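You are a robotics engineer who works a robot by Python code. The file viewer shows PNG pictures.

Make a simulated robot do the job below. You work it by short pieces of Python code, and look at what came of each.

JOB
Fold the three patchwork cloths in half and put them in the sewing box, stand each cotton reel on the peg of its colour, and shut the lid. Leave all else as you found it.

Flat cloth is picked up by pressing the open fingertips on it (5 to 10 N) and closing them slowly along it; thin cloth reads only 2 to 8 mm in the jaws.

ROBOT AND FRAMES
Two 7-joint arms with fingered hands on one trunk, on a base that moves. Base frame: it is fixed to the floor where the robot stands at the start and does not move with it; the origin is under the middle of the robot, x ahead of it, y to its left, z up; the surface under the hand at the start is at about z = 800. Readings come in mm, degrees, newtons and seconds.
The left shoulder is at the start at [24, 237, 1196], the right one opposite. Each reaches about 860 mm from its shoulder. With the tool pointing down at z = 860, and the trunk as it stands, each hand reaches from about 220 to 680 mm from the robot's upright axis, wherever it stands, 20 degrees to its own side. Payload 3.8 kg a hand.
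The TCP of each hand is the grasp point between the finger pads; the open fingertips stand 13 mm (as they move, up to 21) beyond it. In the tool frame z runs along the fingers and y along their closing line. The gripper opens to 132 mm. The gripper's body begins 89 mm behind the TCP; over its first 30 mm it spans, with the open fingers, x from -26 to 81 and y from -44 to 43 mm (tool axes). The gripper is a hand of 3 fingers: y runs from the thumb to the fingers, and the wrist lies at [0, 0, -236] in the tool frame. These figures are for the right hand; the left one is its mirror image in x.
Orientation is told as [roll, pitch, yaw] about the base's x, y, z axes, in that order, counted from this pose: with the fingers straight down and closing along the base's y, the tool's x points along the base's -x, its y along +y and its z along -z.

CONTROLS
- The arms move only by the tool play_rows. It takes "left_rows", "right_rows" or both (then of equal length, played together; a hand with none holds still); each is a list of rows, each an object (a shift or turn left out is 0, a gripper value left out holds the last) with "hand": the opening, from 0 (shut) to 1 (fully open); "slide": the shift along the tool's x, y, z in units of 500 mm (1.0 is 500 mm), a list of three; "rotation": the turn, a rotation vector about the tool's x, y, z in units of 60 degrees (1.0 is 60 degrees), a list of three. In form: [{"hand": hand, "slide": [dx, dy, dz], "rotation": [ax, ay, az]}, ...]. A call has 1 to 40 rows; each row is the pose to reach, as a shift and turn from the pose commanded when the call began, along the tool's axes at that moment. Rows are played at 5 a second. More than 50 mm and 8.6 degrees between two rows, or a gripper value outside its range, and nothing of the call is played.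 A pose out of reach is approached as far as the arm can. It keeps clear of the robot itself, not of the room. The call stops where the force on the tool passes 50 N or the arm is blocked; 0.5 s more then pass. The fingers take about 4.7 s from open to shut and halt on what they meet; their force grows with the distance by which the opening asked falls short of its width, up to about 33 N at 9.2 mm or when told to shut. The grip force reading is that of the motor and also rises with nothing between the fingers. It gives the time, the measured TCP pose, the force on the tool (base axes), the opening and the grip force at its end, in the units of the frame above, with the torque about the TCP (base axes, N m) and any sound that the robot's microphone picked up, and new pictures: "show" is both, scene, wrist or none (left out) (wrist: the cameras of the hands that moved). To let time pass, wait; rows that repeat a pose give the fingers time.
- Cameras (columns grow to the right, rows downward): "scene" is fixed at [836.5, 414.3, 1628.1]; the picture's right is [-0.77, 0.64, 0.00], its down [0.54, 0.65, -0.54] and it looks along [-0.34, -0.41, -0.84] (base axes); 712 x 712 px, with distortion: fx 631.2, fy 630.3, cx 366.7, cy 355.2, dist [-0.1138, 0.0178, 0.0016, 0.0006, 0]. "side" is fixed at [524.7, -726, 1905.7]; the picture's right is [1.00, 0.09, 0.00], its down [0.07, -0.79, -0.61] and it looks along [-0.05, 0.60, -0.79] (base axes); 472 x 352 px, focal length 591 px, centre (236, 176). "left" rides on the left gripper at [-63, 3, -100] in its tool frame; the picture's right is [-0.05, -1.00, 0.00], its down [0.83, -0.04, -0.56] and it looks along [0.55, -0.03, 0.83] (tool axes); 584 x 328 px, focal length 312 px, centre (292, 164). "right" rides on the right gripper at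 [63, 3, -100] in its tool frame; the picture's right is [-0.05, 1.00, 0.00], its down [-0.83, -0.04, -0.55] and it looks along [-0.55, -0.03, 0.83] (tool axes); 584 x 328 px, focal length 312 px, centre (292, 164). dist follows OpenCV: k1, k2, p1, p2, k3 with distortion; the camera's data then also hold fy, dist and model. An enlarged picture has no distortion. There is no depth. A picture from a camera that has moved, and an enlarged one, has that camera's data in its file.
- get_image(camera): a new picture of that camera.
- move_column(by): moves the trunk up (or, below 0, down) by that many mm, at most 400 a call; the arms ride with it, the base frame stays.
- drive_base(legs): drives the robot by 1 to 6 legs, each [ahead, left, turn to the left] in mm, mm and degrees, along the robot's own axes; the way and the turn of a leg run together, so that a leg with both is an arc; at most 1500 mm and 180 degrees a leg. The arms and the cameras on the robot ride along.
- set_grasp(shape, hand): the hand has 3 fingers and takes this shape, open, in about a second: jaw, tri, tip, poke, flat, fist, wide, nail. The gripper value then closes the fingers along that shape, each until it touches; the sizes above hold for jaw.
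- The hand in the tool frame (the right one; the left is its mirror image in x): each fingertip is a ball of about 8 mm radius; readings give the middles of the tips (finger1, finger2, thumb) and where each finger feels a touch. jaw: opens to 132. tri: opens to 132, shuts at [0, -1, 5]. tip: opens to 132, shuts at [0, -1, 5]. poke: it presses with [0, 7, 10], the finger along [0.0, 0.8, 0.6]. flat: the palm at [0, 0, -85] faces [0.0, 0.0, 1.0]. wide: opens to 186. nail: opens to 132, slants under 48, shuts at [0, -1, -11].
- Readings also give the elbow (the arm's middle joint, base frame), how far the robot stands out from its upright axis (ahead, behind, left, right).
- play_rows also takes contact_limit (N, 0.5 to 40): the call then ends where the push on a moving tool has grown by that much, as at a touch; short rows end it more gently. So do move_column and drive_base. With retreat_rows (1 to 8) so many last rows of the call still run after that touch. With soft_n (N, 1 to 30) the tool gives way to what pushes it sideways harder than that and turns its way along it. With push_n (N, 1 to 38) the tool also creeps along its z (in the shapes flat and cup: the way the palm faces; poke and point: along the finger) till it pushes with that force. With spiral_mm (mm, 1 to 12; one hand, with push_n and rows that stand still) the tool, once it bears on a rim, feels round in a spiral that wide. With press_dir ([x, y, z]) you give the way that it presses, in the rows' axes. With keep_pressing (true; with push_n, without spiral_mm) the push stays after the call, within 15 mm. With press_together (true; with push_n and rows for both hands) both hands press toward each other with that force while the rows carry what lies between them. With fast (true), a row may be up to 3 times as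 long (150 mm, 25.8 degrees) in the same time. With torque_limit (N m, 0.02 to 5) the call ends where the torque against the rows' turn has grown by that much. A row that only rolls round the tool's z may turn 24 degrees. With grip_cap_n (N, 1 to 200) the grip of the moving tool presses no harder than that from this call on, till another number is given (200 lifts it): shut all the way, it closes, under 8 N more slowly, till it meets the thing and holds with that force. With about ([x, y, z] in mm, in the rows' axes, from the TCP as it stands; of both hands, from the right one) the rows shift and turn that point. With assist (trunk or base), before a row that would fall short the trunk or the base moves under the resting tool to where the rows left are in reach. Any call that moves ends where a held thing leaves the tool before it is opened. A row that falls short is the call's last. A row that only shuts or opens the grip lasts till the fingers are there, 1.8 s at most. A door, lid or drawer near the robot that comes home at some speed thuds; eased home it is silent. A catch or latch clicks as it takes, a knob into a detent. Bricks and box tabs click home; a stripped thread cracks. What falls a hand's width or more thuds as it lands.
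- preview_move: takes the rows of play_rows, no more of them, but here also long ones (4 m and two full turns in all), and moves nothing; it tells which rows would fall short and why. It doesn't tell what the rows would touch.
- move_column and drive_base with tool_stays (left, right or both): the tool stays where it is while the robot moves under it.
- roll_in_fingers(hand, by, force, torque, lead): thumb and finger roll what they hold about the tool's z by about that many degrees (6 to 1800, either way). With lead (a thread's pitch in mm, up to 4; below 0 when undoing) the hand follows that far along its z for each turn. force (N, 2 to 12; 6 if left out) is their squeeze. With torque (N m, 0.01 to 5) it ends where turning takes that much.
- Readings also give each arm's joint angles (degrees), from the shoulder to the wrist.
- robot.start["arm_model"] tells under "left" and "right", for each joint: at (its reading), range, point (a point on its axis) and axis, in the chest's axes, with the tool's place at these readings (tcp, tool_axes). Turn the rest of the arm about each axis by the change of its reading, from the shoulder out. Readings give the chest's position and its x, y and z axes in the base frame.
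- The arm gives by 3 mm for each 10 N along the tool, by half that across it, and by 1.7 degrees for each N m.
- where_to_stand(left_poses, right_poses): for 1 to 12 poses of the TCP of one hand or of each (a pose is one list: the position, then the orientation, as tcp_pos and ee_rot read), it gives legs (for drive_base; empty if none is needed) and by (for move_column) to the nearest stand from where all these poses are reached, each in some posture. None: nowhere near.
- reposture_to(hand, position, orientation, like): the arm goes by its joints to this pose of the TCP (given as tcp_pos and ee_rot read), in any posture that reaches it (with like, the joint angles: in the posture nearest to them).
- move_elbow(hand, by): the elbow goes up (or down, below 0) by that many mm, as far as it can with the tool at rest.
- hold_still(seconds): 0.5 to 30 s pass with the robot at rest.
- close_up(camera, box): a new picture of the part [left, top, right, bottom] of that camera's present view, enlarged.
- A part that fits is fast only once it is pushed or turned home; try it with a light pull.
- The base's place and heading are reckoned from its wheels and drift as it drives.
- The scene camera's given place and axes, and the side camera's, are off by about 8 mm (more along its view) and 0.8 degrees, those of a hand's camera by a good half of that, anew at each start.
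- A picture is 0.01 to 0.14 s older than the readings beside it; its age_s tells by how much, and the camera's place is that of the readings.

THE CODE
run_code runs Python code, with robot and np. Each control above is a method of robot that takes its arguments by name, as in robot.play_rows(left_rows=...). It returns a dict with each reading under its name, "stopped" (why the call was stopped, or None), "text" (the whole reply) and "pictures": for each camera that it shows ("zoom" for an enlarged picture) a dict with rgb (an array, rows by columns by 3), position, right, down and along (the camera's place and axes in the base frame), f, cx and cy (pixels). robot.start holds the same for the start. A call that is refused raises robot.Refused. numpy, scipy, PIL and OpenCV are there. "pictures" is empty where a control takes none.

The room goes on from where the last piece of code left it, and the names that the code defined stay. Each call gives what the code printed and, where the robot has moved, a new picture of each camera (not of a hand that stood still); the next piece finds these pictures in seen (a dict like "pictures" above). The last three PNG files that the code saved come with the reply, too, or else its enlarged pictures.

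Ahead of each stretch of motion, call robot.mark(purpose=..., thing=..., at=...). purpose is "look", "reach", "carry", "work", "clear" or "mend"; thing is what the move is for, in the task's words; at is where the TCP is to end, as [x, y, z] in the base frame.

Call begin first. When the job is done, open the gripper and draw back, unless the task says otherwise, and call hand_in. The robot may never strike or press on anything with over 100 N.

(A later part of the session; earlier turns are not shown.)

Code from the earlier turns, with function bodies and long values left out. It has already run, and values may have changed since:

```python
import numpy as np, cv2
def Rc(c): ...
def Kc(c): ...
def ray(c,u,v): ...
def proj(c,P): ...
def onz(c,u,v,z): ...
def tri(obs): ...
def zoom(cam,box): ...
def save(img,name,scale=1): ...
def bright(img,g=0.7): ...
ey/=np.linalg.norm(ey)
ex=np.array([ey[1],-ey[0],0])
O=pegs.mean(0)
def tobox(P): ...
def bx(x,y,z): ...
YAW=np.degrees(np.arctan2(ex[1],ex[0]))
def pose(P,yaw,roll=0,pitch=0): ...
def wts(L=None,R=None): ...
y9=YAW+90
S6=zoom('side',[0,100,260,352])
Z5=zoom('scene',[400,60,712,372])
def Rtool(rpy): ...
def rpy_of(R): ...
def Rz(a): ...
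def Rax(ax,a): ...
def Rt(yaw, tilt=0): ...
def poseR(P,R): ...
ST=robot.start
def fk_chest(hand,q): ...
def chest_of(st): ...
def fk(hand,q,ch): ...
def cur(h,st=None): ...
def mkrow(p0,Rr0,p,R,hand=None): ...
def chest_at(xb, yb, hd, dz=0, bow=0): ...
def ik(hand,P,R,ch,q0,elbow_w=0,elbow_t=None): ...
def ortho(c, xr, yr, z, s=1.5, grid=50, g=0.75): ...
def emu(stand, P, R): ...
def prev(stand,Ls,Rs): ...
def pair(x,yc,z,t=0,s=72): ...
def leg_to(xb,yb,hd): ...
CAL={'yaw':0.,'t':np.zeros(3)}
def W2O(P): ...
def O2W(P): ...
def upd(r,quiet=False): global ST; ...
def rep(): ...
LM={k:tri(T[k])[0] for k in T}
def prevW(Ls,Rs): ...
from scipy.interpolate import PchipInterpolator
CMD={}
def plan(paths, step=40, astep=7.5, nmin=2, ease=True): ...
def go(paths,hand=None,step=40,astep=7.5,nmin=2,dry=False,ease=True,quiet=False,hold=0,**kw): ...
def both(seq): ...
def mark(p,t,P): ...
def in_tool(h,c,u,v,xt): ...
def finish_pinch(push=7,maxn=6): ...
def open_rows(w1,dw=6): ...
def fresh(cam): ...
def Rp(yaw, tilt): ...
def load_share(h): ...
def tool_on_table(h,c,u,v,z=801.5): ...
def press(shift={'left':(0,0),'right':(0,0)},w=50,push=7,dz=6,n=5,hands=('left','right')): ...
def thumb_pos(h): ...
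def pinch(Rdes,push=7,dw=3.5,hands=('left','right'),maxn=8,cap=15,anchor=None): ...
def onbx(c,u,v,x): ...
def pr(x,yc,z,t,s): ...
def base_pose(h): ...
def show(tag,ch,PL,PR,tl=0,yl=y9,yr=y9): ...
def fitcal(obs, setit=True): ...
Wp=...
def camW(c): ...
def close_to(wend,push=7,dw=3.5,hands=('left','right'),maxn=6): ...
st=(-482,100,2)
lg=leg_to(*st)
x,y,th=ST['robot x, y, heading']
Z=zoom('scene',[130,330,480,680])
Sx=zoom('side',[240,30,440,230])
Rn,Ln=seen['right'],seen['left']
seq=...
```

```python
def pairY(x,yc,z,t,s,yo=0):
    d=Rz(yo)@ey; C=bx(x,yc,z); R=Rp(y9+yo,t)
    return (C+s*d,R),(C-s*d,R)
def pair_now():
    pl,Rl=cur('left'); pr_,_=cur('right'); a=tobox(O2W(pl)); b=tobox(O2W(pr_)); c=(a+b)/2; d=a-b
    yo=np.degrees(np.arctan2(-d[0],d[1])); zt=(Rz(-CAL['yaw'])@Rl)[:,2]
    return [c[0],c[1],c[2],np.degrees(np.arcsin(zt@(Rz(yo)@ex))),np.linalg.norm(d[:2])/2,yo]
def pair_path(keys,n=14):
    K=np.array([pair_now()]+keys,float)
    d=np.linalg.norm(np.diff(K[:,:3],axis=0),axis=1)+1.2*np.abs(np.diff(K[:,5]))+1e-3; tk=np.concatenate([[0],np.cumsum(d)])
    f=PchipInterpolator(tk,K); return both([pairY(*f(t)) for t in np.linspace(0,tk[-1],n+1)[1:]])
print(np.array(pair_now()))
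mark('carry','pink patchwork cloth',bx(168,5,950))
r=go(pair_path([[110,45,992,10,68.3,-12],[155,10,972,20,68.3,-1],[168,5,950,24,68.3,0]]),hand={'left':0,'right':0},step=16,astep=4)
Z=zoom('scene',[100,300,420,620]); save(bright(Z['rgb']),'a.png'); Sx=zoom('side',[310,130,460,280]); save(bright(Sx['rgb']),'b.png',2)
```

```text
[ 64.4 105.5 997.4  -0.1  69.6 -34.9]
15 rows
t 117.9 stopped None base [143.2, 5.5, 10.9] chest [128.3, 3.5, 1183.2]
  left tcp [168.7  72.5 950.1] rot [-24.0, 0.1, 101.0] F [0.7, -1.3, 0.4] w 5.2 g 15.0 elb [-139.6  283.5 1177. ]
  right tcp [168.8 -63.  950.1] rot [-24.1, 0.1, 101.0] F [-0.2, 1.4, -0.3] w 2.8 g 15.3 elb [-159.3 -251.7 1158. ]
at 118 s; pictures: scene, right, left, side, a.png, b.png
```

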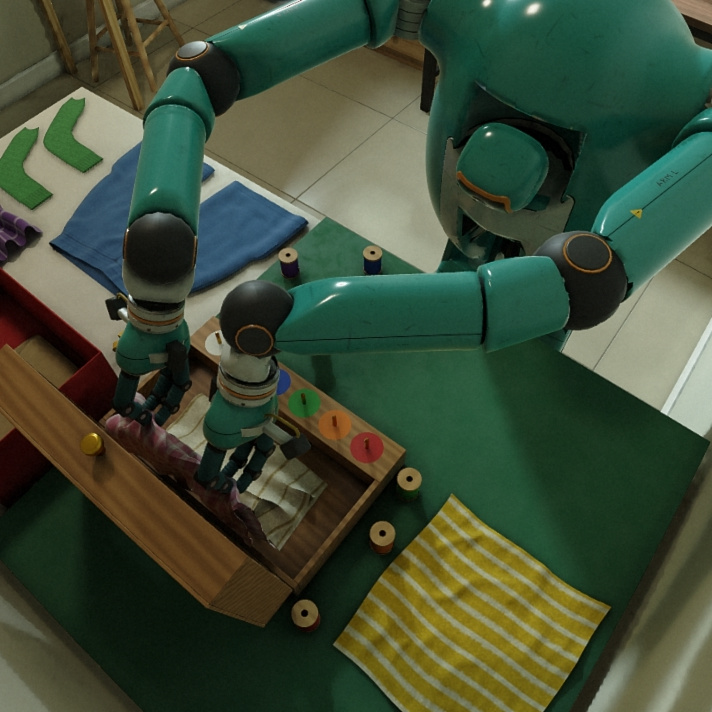

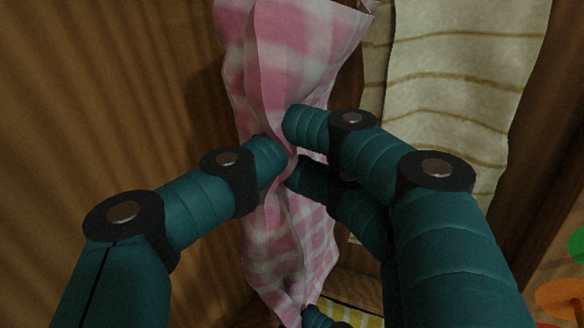

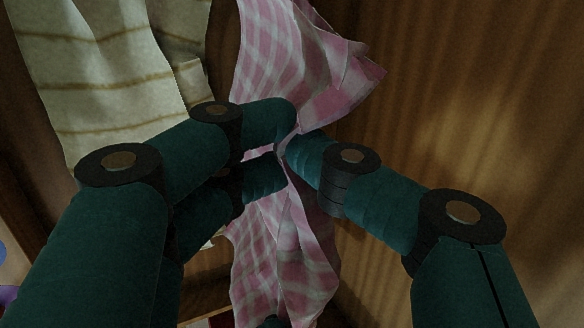

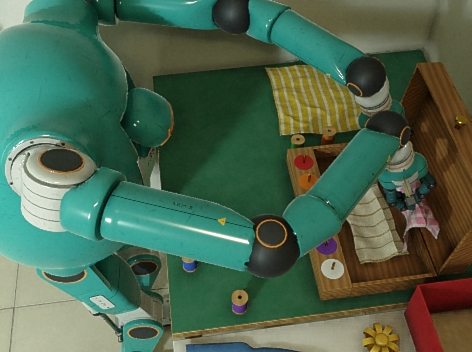

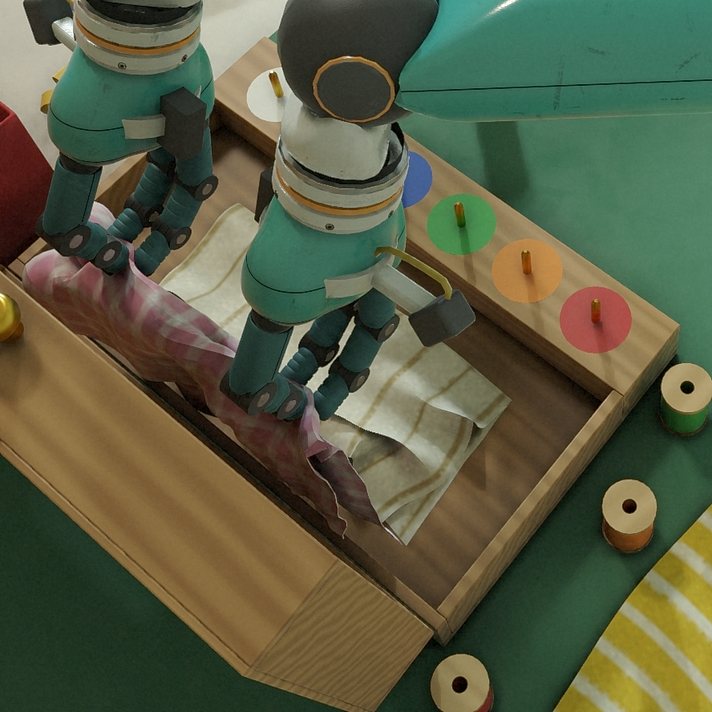

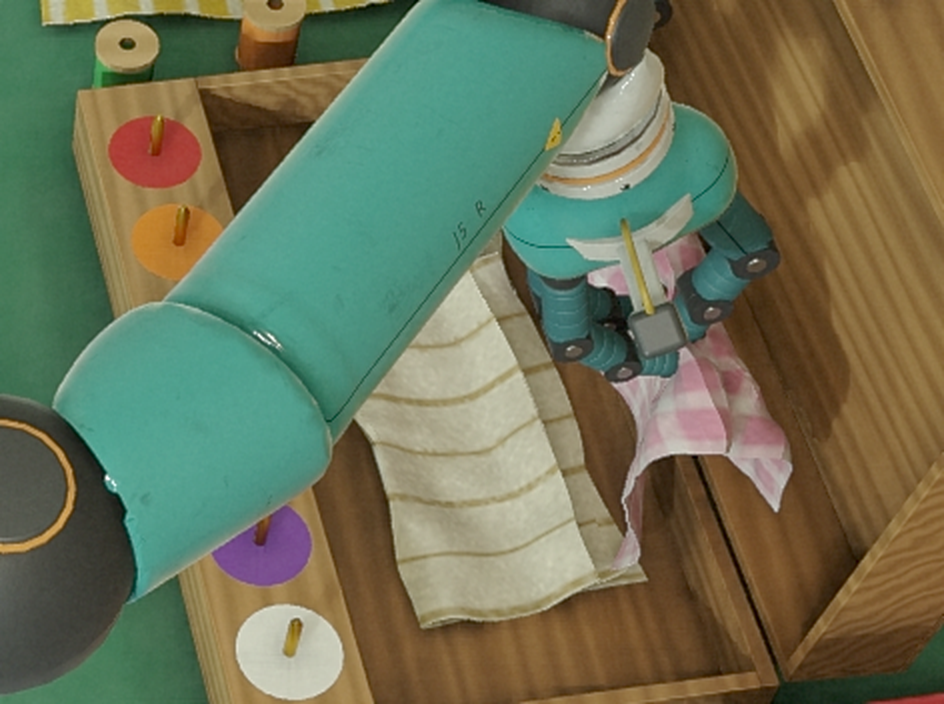

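```python
def onby(c,u,v,y):
    o,d=ray(c,u,v); t=(y-(o-O)@ey)/(d@ey); return tobox(o+t*d)
for y in (-100,-110,-120): print(y,'near',onby(Sx,615/2,568/2,y),'far',onby(Sx,780/2,511/2,y),'top',onby(Sx,690/2,455/2,y))
for y in (115,125,135): print(y,'near',onby(Z,383,525,y),'far',onby(Z,344,538,y),'top',onby(Z,312,457,y))
Rn,Ln=camW(seen['right']),camW(seen['left'])
P,e=tri([(Sx,780/2,511/2),(Z,28,290)]); print(tobox(P),e)
for y in (0,40,80): print('L cam near edge',y,onby(Ln,228,100,y), onby(Ln,225,230,y))
```

```text
-100 near [ 167.  -100.   802.6] far [ 235.4 -100.   837.4] top [ 178.8 -100.   895.9]
-110 near [ 159.5 -110.   821.4] far [ 226.8 -110.   855.6] top [ 171.1 -110.   913.1]
-120 near [ 152.1 -120.   840.2] far [ 218.1 -120.   873.8] top [ 163.5 -120.   930.3]
115 near [176.  115.  814.7] far [200.4 115.  856.6] top [194.5 115.  982.2]
125 near [180.3 125.  848.2] far [203.7 125.  888.4] top [ 198.2  125.  1008.8]
135 near [184.7 135.  881.6] far [207.1 135.  920.1] top [ 201.8  135.  1035.3]
[ 211.5 -127.9  888.1] [0.1, 0.1]
L cam near edge 0 [199.8  -0.  716.3] [149.6  -0.  906.6]
L cam near edge 40 [178.1  40.  810.7] [142.6  40.  945.4]
L cam near edge 80 [156.5  80.  905.1] [135.6  80.  984.2]
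at 118 s; pictures: none, as the robot has not moved
```

```python
mark('carry','pink patchwork cloth',bx(84,5,846))
r=go(pair_path([[184,5,942,22,68,0],[182,5,924,20,68,0],[155,5,900,20,68,0],[118,5,872,20,68,0],[84,5,848,20,68,0]],n=18),hand={'left':0,'right':0},step=10,astep=4)
Z=zoom('scene',[100,300,420,620]); save(bright(Z['rgb']),'a.png'); Sx=zoom('side',[310,130,460,280]); save(bright(Sx['rgb']),'b.png',2)
save(ortho(Z,(0,220),(-200,200),818,2.2,grid=25),'c.png')
```

```text
19 rows
t 122.3 stopped None base [143.2, 5.5, 10.9] chest [127.8, 3.3, 1183.7]
  left tcp [ 84.8  72.9 847.7] rot [-19.9, 0.1, 100.9] F [0.8, -1.5, 0.3] w 5.2 g 15.1 elb [-143.3  328.  1122.9]
  right tcp [ 84.7 -63.  847.9] rot [-20.2, 0.0, 101.1] F [-0.1, 1.2, 0.2] w 2.2 g 15.0 elb [-188.  -289.8 1111.1]
at 123 s; pictures: scene, right, left, side, a.png, b.png, c.png
```

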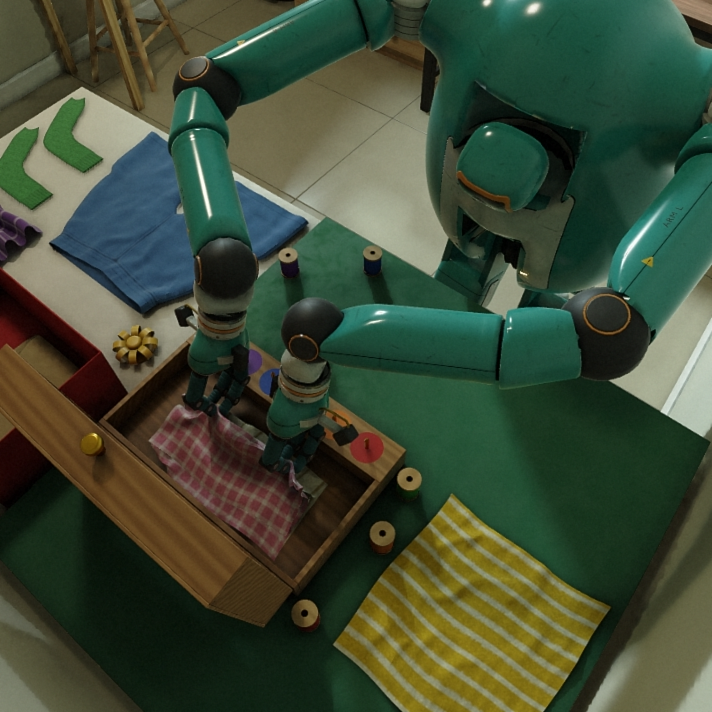

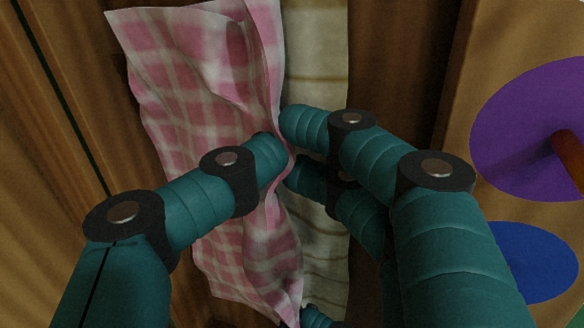

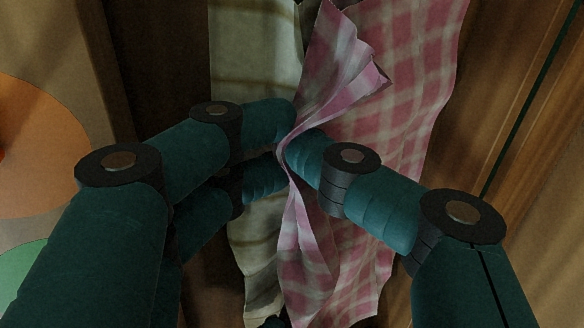

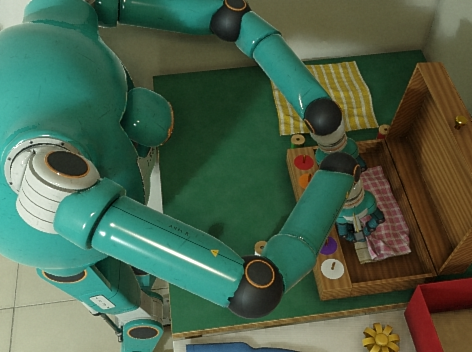

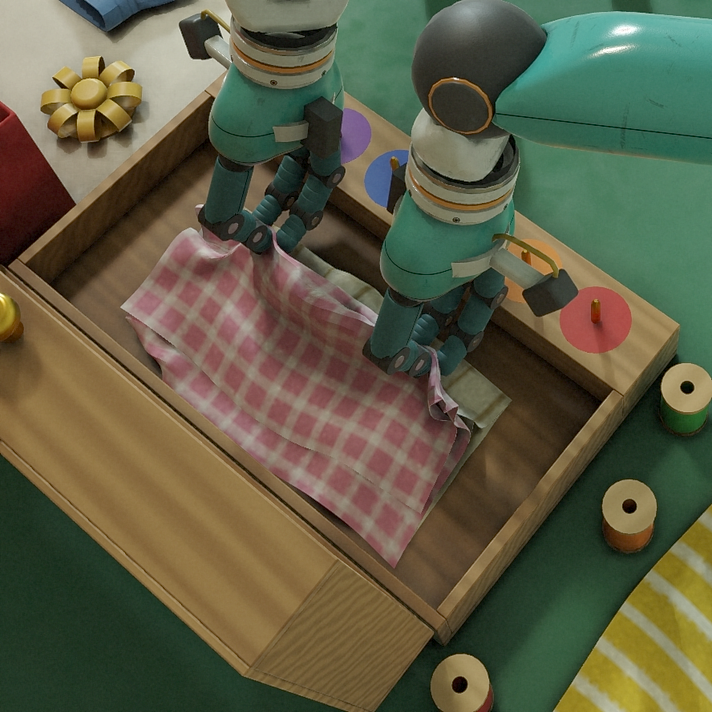

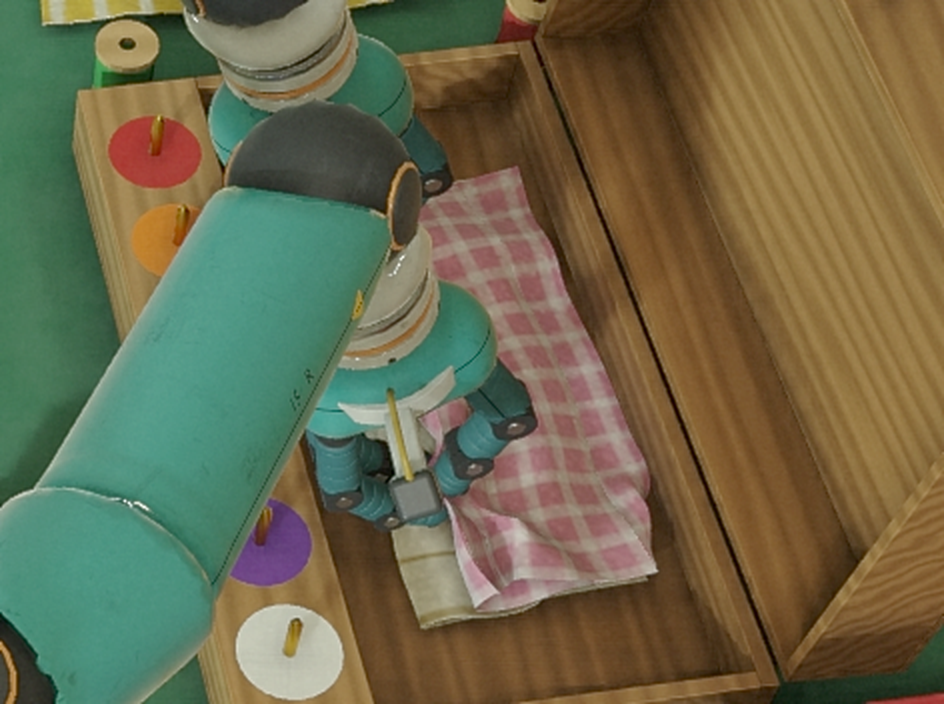

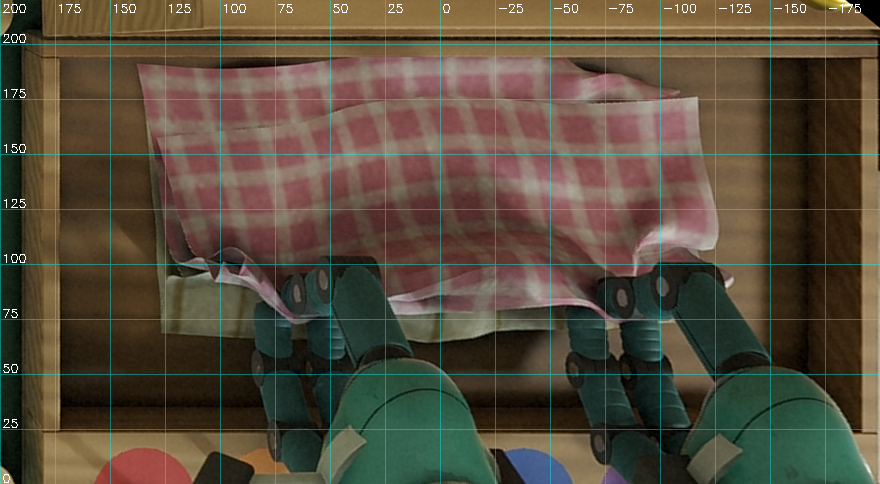

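```python
def release_pair(way,yc,s):
    rows={}
    for h,i in (('left',0),('right',1)):
        p0,Rr0=base_pose(h); l=[]
        for x,z,t,w in way:
            P,R=pair(x,yc,z,t,s)[i]; l.append(mkrow(p0,Rr0,W2O(P),Rz(CAL['yaw'])@R,w/132))
        rows[h+'_rows']=l
    r=upd(robot.play_rows(**rows)); CMD.clear(); return r
mark('clear','pink patchwork cloth',bx(60,5,930))
release_pair([(82,846,20,16),(79,845,19,22),(74,846,17,26),(68,849,15,28),(62,855,13,30),(59,868,11,35),(58,886,8,41),(58,906,5,47),(59,922,2,53),(60,930,0,58)],5,68)
Z=zoom('scene',[100,300,420,620]); save(bright(Z['rgb']),'a.png'); Sx=zoom('side',[310,130,460,280]); save(bright(Sx['rgb']),'b.png',2)
save(ortho(Z,(0,220),(-200,200),818,2.2,grid=25),'c.png')
```

```text
t 124.9 stopped None base [143.2, 5.6, 10.9] chest [127.9, 3.3, 1183.7]
  left tcp [ 61.   73.1 930.4] rot [0.0, -0.1, 101.0] F [0.3, -0.1, 0.1] w 57.2 g 0.1 elb [-139.4  295.7 1170.1]
  right tcp [ 60.3 -62.8 929.6] rot [-0.1, -0.1, 101.0] F [0.2, 0.2, -0.1] w 57.0 g 0.1 elb [-164.2 -260.8 1157. ]
at 125 s; pictures: scene, right, left, side, a.png, b.png, c.png
```

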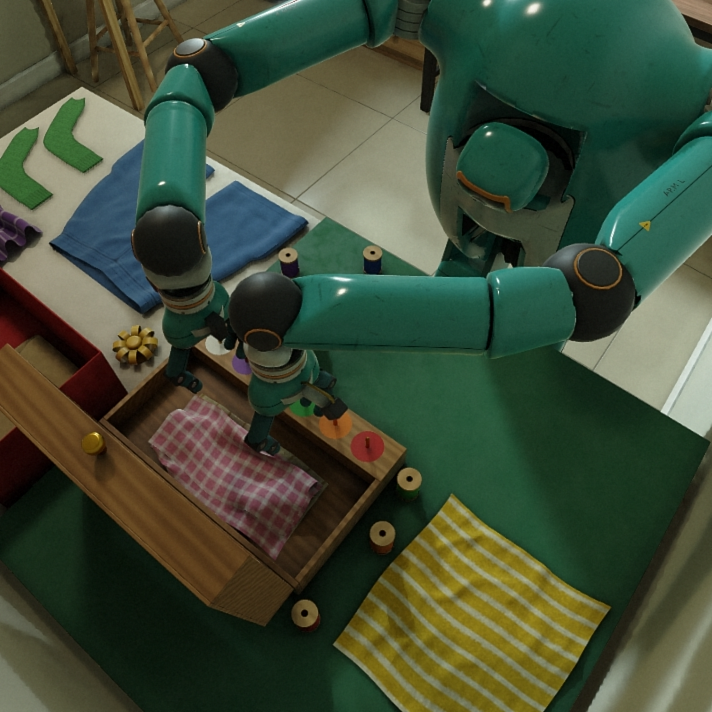

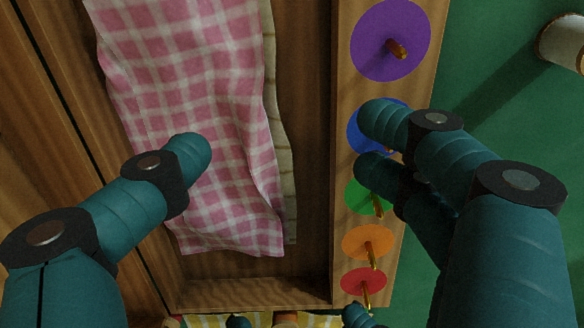

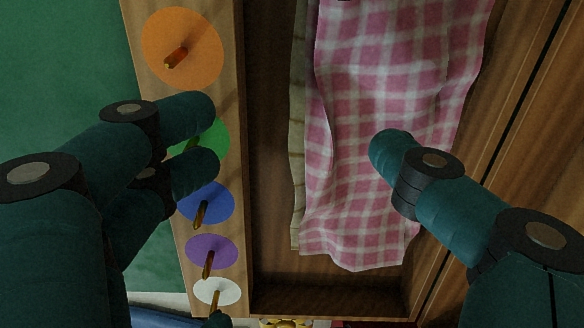

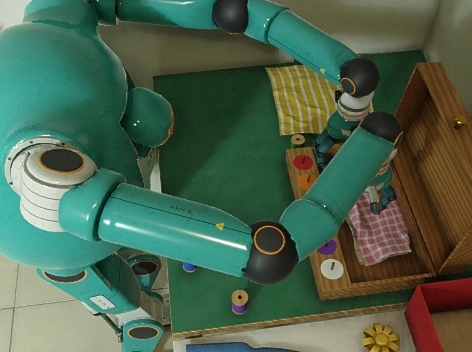

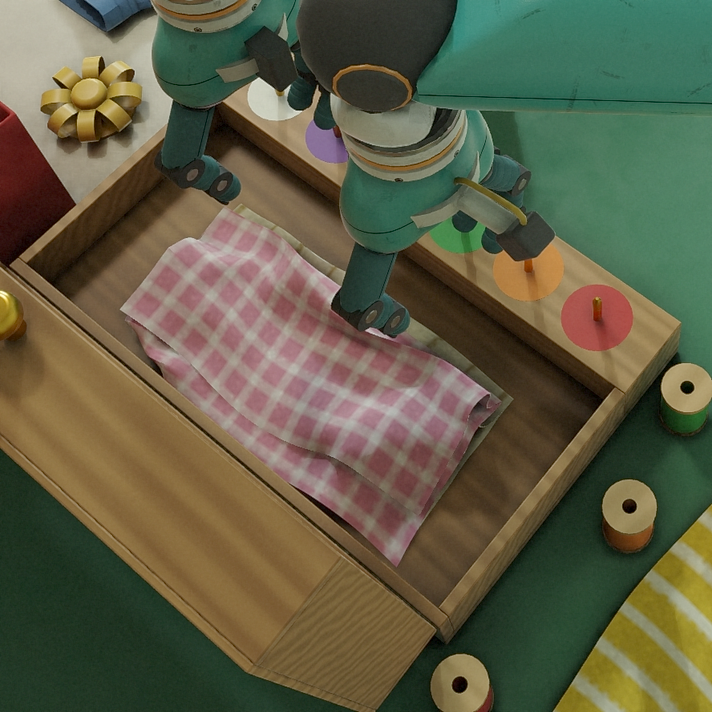

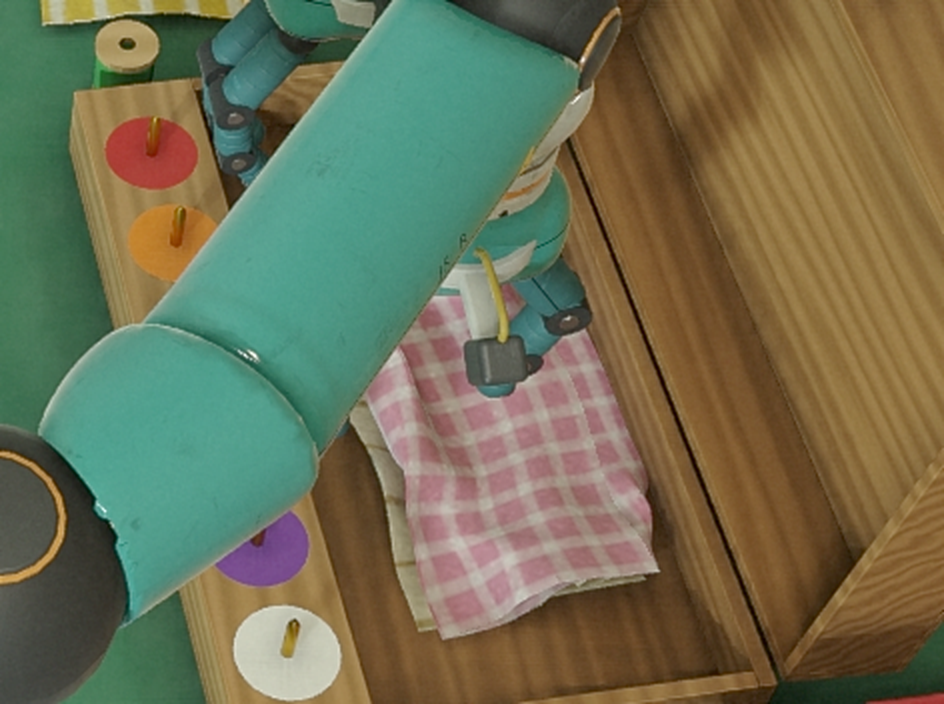

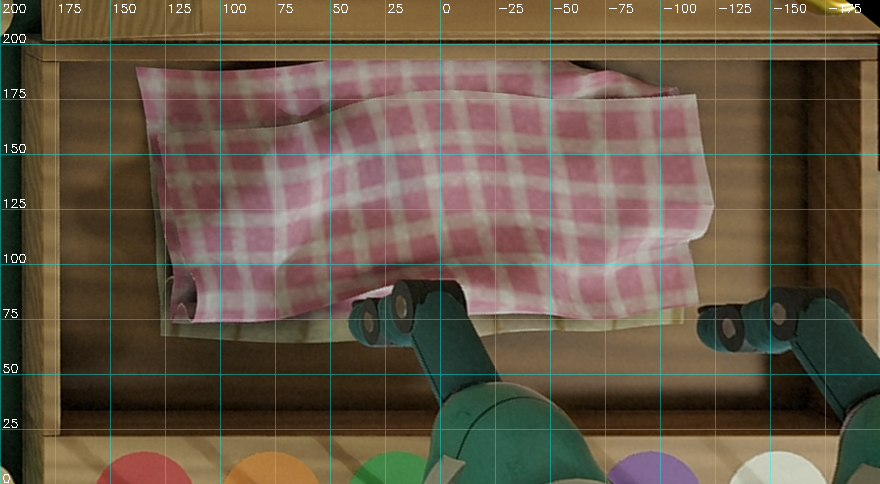

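```python
def reachinfo(ch,h,P,R):
    s,e,a,pts=ik(h,P,R,ch,np.array(ST[h+'_joint angles'])); return round(s[3]),round(e,1),round(tobox(pts[3])[1])
for xp in (86,113):
  for st in [(-465,110,20),(-465,130,20),(-465,150,18),(-465,150,22),(-465,170,20),(-480,150,20)]:
    for dz in (0,-100):
        ch=chest_at(*st,dz=dz)
        print(xp,st,dz,'L',reachinfo(ch,'left',bx(xp,448,811),Rt(y9)),'R',reachinfo(ch,'right',bx(xp,309,811),Rt(y9)),'Lup',reachinfo(ch,'left',bx(xp,440,900),Rt(y9)))
def toldpose(P,R): return poseR(W2O(P),Rz(CAL['yaw'])@R)
for xp in (86,113):
    print(wts([toldpose(bx(xp,448,811),Rt(y9))],[toldpose(bx(xp,309,811),Rt(y9))]))
Zt=zoom('scene',[410,200,590,380]); St=zoom('side',[60,150,220,352]); save(bright(Zt['rgb']),'a.png'); save(bright(St['rgb']),'b.png',2)
```

```text
86 (-465, 110, 20) 0 L (11, np.float64(5.5), 396) R (11, np.float64(1.4), 109) Lup (24, np.float64(0.0), 426)
86 (-465, 110, 20) -100 L (23, np.float64(0.0), 429) R (34, np.float64(0.0), 65) Lup (27, np.float64(0.0), 435)
86 (-465, 130, 20) 0 L (11, np.float64(4.1), 406) R (31, np.float64(0.0), 78) Lup (28, np.float64(0.0), 447)
86 (-465, 130, 20) -100 L (28, np.float64(0.0), 451) R (44, np.float64(0.0), 54) Lup (30, np.float64(0.0), 454)
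86 (-465, 150, 18) 0 L (17, np.float64(0.0), 434) R (36, np.float64(0.0), 76) Lup (38, np.float64(0.0), 484)
86 (-465, 150, 18) -100 L (38, np.float64(0.0), 489) R (47, np.float64(0.0), 55) Lup (40, np.float64(0.0), 489)
86 (-465, 150, 22) 0 L (11, np.float64(6.6), 414) R (47, np.float64(0.0), 58) Lup (17, np.float64(0.0), 426)
86 (-465, 150, 22) -100 L (17, np.float64(0.0), 432) R (56, np.float64(0.0), 42) Lup (22, np.float64(0.0), 441)
86 (-465, 170, 20) 0 L (11, np.float64(2.3), 426) R (49, np.float64(0.0), 58) Lup (32, np.float64(0.0), 478)
86 (-465, 170, 20) -100 L (32, np.float64(0.0), 483) R (58, np.float64(0.0), 44) Lup (34, np.float64(0.0), 483)
86 (-480, 150, 20) 0 L (11, np.float64(9.4), 415) R (33, np.float64(0.0), 84) Lup (11, np.float64(2.5), 411)
86 (-480, 150, 20) -100 L (11, np.float64(2.4), 416) R (45, np.float64(0.0), 60) Lup (11, np.float64(1.5), 411)
113 (-465, 110, 20) 0 L (11, np.float64(17.0), 394) R (11, np.float64(10.0), 103) Lup (11, np.float64(9.6), 390)
113 (-465, 110, 20) -100 L (11, np.float64(9.7), 395) R (11, np.float64(2.9), 109) Lup (11, np.float64(8.6), 391)
113 (-465, 130, 20) 0 L (11, np.float64(15.7), 404) R (11, np.float64(4.4), 117) Lup (11, np.float64(8.4), 401)
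113 (-465, 130, 20) -100 L (11, np.float64(8.4), 405) R (27, np.float64(0.0), 88) Lup (11, np.float64(7.4), 400)
113 (-465, 150, 18) 0 L (11, np.float64(11.0), 416) R (11, np.float64(2.5), 126) Lup (11, np.float64(4.1), 412)
113 (-465, 150, 18) -100 L (11, np.float64(4.0), 416) R (32, np.float64(0.0), 84) Lup (11, np.float64(3.1), 412)
113 (-465, 150, 22) 0 L (11, np.float64(18.2), 413) R (31, np.float64(0.0), 88) Lup (11, np.float64(11.0), 409)
113 (-465, 150, 22) -100 L (11, np.float64(10.9), 413) R (44, np.float64(0.0), 62) Lup (11, np.float64(9.9), 409)
113 (-465, 170, 20) 0 L (11, np.float64(13.8), 425) R (35, np.float64(0.0), 87) Lup (11, np.float64(6.9), 421)
113 (-465, 170, 20) -100 L (11, np.float64(6.7), 425) R (47, np.float64(0.0), 64) Lup (11, np.float64(5.8), 420)
113 (-480, 150, 20) 0 L (11, np.float64(21.2), 413) R (11, np.float64(4.1), 127) Lup (11, np.float64(13.9), 410)
113 (-480, 150, 20) -100 L (11, np.float64(13.7), 414) R (28, np.float64(0.0), 94) Lup (11, np.float64(12.7), 410)
legs: None
by: None
legs: None
by: None
at 125 s; pictures: scene, side, a.png, b.png
```

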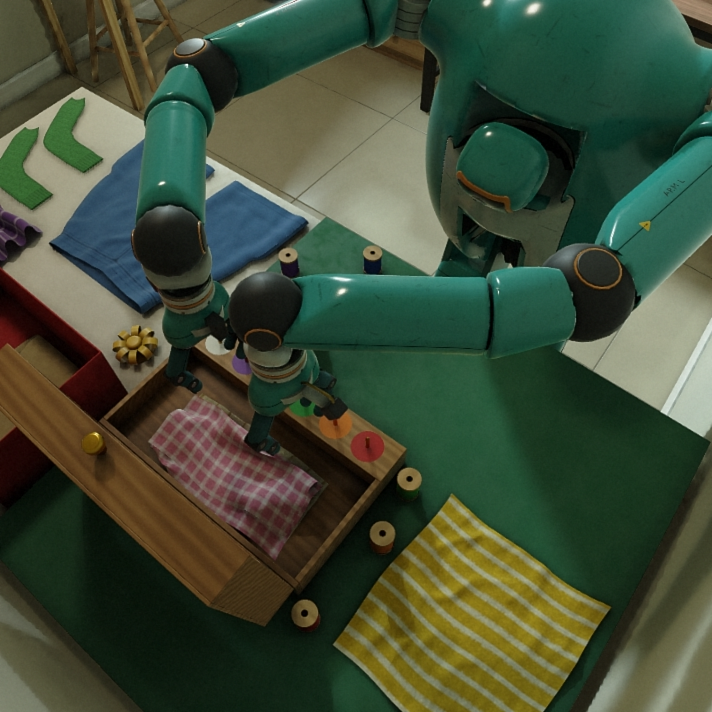

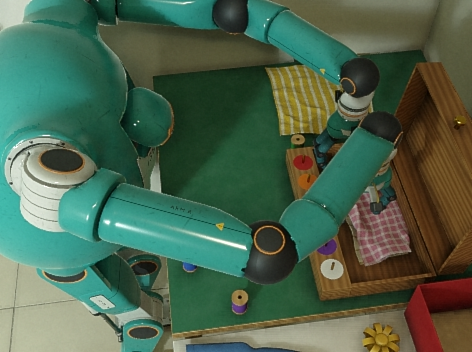

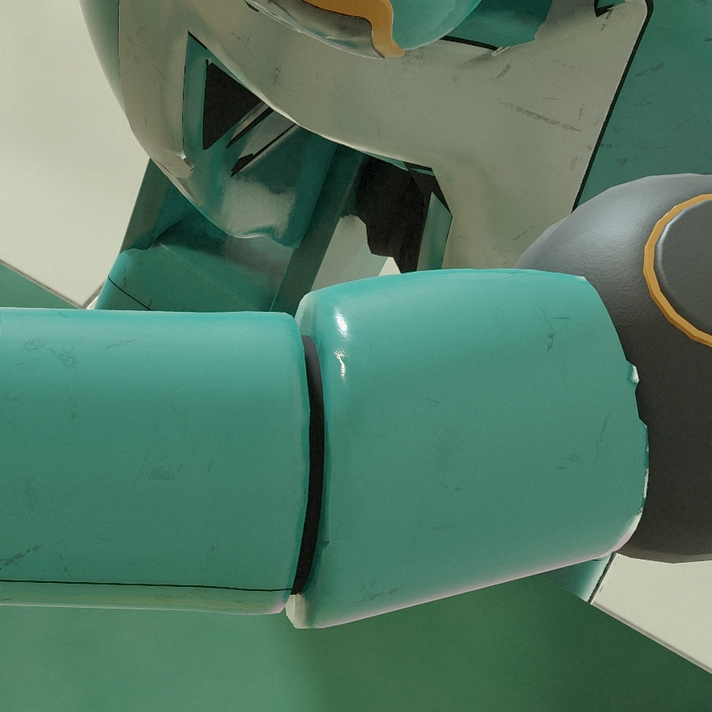

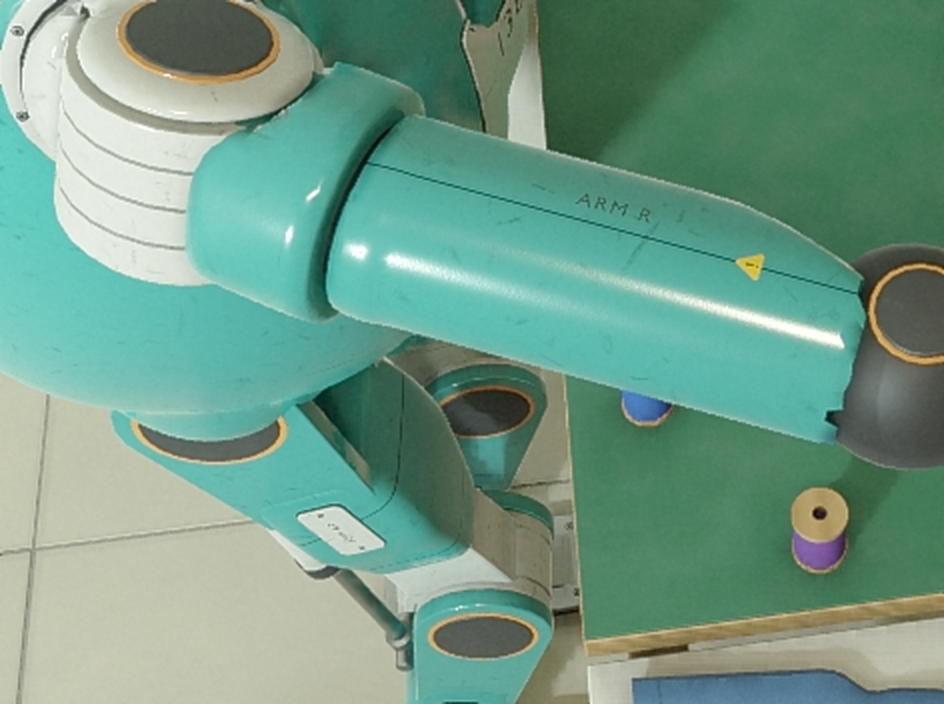

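```python
for nm,a,b in [('plate tip R',(233,338),(170,372)),('plate top R',(243,78),(130,185)),('thigh corner',(168,505),(262,420)),('thigh top',(212,380),(160,408))]:
    P,e=tri([(Z5,*a),(S6,b[0]/2,b[1]/2)]); print(nm,P,e)
# silhouette of the body in the first side picture, cut with planes y=const (start frame)
def ony(c,u,v,y):
    o,d=ray(c,u,v); return o+d*(y-o[1])/d[1]
for nm,u,v in [('plate front',240,180),('plate front2',205,270),('torso low',165,385),('thigh',262,380)]:
    print(nm,[ony(S6,u/2,v/2,y) for y in (-130,-80,0,80)])
print([ (z,onz(Z5,275,372,z)) for z in (760,800,840,880)])
for st in [(-455,140,18),(-450,140,18),(-445,135,19),(-450,150,17)]:
    ch=chest_at(*st)
    print(st,'L',reachinfo(ch,'left',bx(86,448,811),Rt(y9)),'R',reachinfo(ch,'right',bx(86,309,811),Rt(y9)),'Lup',reachinfo(ch,'left',bx(86,440,900),Rt(y9)))
for st in [(-482,100,18),(-482,110,19),(-482,100,21),(-475,100,20)]:
    ch=chest_at(*st)
    print('edge',st,'L',reachinfo(ch,'left',bx(30,448,811),Rt(y9)),'R',reachinfo(ch,'right',bx(30,309,811),Rt(y9)),'Lup',reachinfo(ch,'left',bx(35,440,900),Rt(y9)))
```

```text
plate tip R [ 86.9 -81.6 813.6] [1.8, 1.8]
plate top R [ 128.   -96.9 1068.7] [0.7, 0.7]
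thigh corner [142.3 -52.4 677. ] [17.4, 17.4]
thigh top [ 76.7 -89.9 759.1] [8.8, 8.8]
plate front [array([ 219.5, -130. , 1125.9]), array([ 193.9,  -80. , 1060.5]), array([152.9,   0. , 955.9]), array([112. ,  80. , 851.2])]
plate front2 [array([ 175.9, -130. , 1026.9]), array([146.7, -80. , 953.2]), array([ 99.9,   0. , 835.3]), array([ 53.1,  80. , 717.3])]
torso low [array([ 112.4, -130. ,  874.8]), array([ 77.8, -80. , 788.3]), array([ 22.5,   0. , 649.9]), array([-32.9,  80. , 511.6])]
thigh [array([ 187.5, -130. ,  892.2]), array([159.2, -80. , 807.2]), array([114. ,   0. , 671.1]), array([ 68.7,  80. , 535.1])]
[(760, array([ 37.9, -60.4, 760. ])), (800, array([ 74.7, -38.6, 800. ])), (840, array([111.5, -16.7, 840. ])), (880, array([148.3,   5.2, 880. ]))]
(-455, 140, 18) L (31, np.float64(0.0), 465) R (37, np.float64(0.0), 70) Lup (44, np.float64(0.0), 496)
(-450, 140, 18) L (35, np.float64(0.0), 478) R (39, np.float64(0.0), 65) Lup (47, np.float64(0.0), 504)
(-445, 135, 19) L (36, np.float64(0.0), 475) R (42, np.float64(0.0), 58) Lup (47, np.float64(0.0), 501)
(-450, 150, 17) L (40, np.float64(0.0), 494) R (41, np.float64(0.0), 65) Lup (50, np.float64(0.0), 516)
edge (-482, 100, 18) L (47, np.float64(0.0), 488) R (31, np.float64(0.0), 66) Lup (54, np.float64(0.0), 501)
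edge (-482, 110, 19) L (46, np.float64(0.0), 489) R (40, np.float64(0.0), 54) Lup (53, np.float64(0.0), 502)
edge (-482, 100, 21) L (39, np.float64(0.0), 466) R (40, np.float64(0.0), 51) Lup (47, np.float64(0.0), 483)
edge (-475, 100, 20) L (46, np.float64(0.0), 485) R (41, np.float64(0.0), 49) Lup (53, np.float64(0.0), 498)
at 125 s; pictures: none, as the robot has not moved
```

```python
x,y,th=ST['robot x, y, heading']; print('stand',tobox(O2W(np.array([x,y,0]))),th-YAW-CAL['yaw'])
s0=tobox(O2W(np.array([x,y,0])))
mark('reach','yellow patchwork cloth',bx(30,379,814))
lg=leg_to(-486,100,21.0); print(lg)
r=upd(robot.drive_base(legs=[lg])); CMD.clear()
x,y,th=ST['robot x, y, heading']; print('stand',tobox(O2W(np.array([x,y,0]))),th-YAW-CAL['yaw'], ST['stands out'])
```

```text
stand [-485.2  103.7    0. ] -0.10976413435432697
[-1.4948175244255206, -3.498847968253388, 21.10976413435433]
t 126.5 stopped None base [146.2, 3.2, 31.6] chest [129.5, -7.8, 1183.6]
  left tcp [ 35.6 260.7 929.8] rot [-0.1, -0.1, 121.5] F [0.3, -0.1, 0.2] w 57.3 g 0.1 elb [-229.4  399.5 1168.9]
  right tcp [ 83.4 133.4 930.2] rot [-0.2, 0.0, 121.5] F [0.2, -0.2, 0.1] w 57.2 g 0.0 elb [ -57.2 -131.1 1157. ]
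stand [-482.7  100.8    0. ] 20.590235865645674 [620.0, 280.0, 310.0, 440.0]
at 127 s; pictures: scene, right, left, side
```

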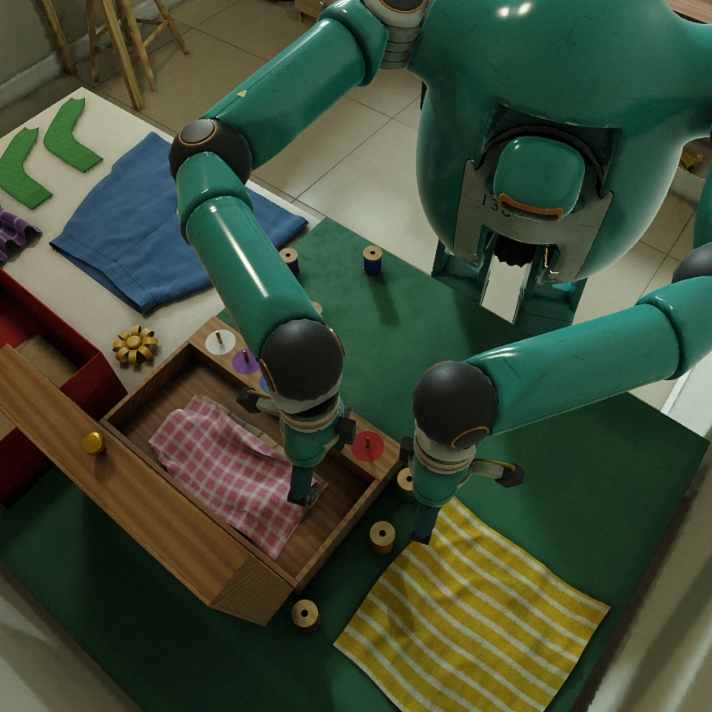

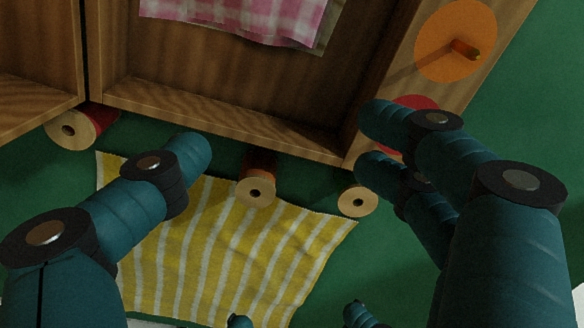

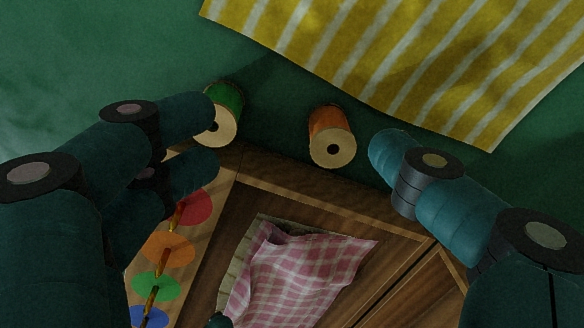

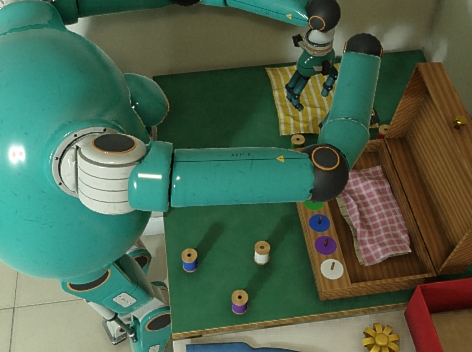

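```python
Rn,Ln=seen['right'],seen['left']
fitcal([(LM['red'],Rn,68,131),(LM['orange'],Rn,255,193),(LM['green'],Rn,357,202),(Wp['yNR'],Rn,358,222),(Wp['yFR'],Rn,95,150),(LM['green'],Ln,214,127),(LM['orange'],Ln,332,149),(Wp['yNR'],Ln,199,14),(Wp['yFR'],Ln,492,153)])
x,y,th=ST['robot x, y, heading']; print('stand',tobox(O2W(np.array([x,y,0]))),th-YAW-CAL['yaw'])
def elbows(paths,every=2,**kw):
    out=plan(paths,**kw); ch=chest_of(ST)
    for h,l in out.items():
        q=np.array(ST[h+'_joint angles']); res=[]
        for p,R in l[::every]+[l[-1]]:
            q,e,a,pts=ik(h,p,R,ch,q); res.append((tobox(O2W(pts[3])).round(0).tolist(),round(q[3]),round(float(e),1)))
        print(h,res)
RL=Rp(y9,-0.6); RR=Rp(y9,-1.0)
pa={'left':[(bx(52,380,905),Rp(y9+8,0)),(bx(42,440,868),Rp(y9+1,0)),(bx(31,448,836),RL)],'right':[(bx(68,243,905),Rp(y9+8,0)),(bx(42,301,868),Rp(y9+1,0)),(bx(31,309,836),RR)]}
elbows(pa,step=22,astep=5); go(pa,step=22,astep=5,dry=True)
print(prevW([(bx(31,448,808),RL)],[(bx(31,309,808),RR)]))
```

```text
cal [-1.47, 2.64, 9.78] res [[-0.1, -0.3], [0.7, -0.9], [0.7, -1.8], [1.8, -1.7], [0.4, 0.2], [-0.5, 3.5], [-1.4, 2.4], [3.8, 0.4], [-5.4, -1.7]]
stand [-484.6  102.     0. ] 20.46919050353538
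left [([-232.0, 404.0, 1170.0], 51, 0.0), ([-236.0, 418.0, 1168.0], 48, 0.0), ([-239.0, 429.0, 1165.0], 45, 0.0), ([-242.0, 435.0, 1160.0], 40, 0.0), ([-248.0, 448.0, 1152.0], 37, 0.0), ([-256.0, 463.0, 1137.0], 39, 0.0), ([-260.0, 465.0, 1126.0], 39, 0.0), ([-260.0, 465.0, 1126.0], 39, 0.0)]
right [([-60.0, -123.0, 1157.0], 75, 0.0), ([-61.0, -88.0, 1155.0], 69, 0.0), ([-66.0, -52.0, 1151.0], 62, 0.0), ([-76.0, -16.0, 1147.0], 55, 0.0), ([-93.0, 23.0, 1141.0], 47, 0.0), ([-107.0, 46.0, 1128.0], 41, 0.0), ([-116.0, 55.0, 1117.0], 38, 0.0), ([-116.0, 55.0, 1117.0], 38, 0.0)]
PREVIEW 13 rows: every row is in reach
every row is in reach
at 127 s; pictures: scene, side
```

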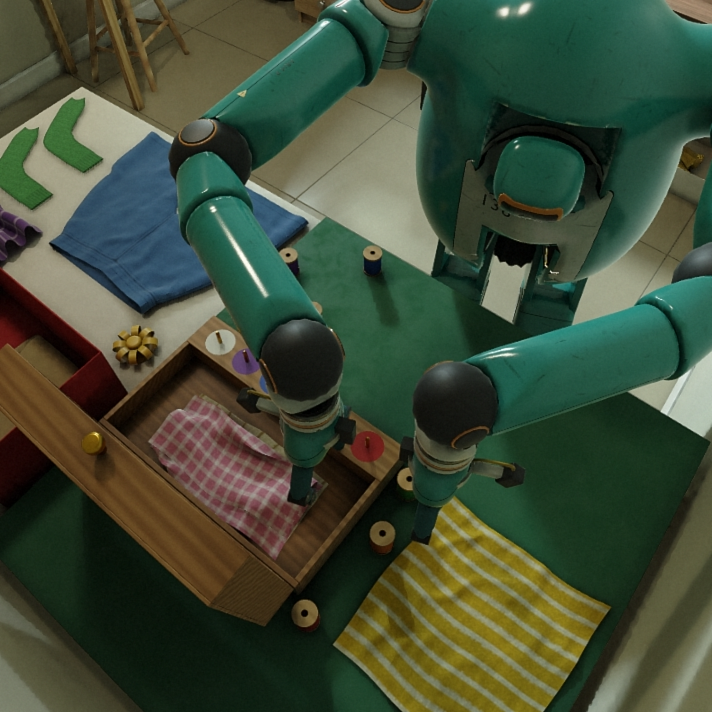

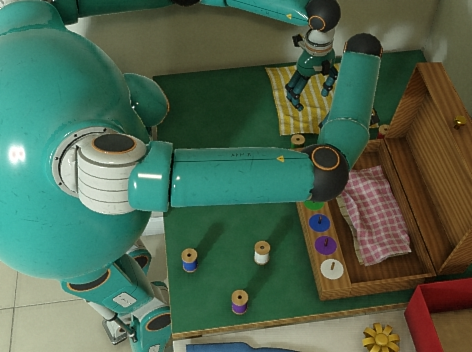

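```python
mark('reach','yellow patchwork cloth',bx(31,379,814))
r=go(pa,hand={'left':68/132,'right':68/132},step=22,astep=5)
for h in ('left','right'): save(ortho(camW(fresh(h)),(-80,240),(230,560),801,2.2,grid=25,g=0.55),h+'.png')
```

```text
13 rows
t 129.6 stopped None base [146.2, 3.3, 31.6] chest [129.8, -7.4, 1183.6]
  left tcp [ 31.2 448.8 836.7] rot [0.4, -0.2, 101.3] F [0.1, 0.0, 0.1] w 67.4 g 0.1 elb [-260.9  468.6 1127.1]
  right tcp [ 30.8 309.4 836.4] rot [1.0, 0.1, 101.3] F [0.1, 0.1, 0.1] w 67.3 g 0.1 elb [-116.1   54.8 1114.9]
at 130 s; pictures: scene, right, left, side, left.png, right.png
```

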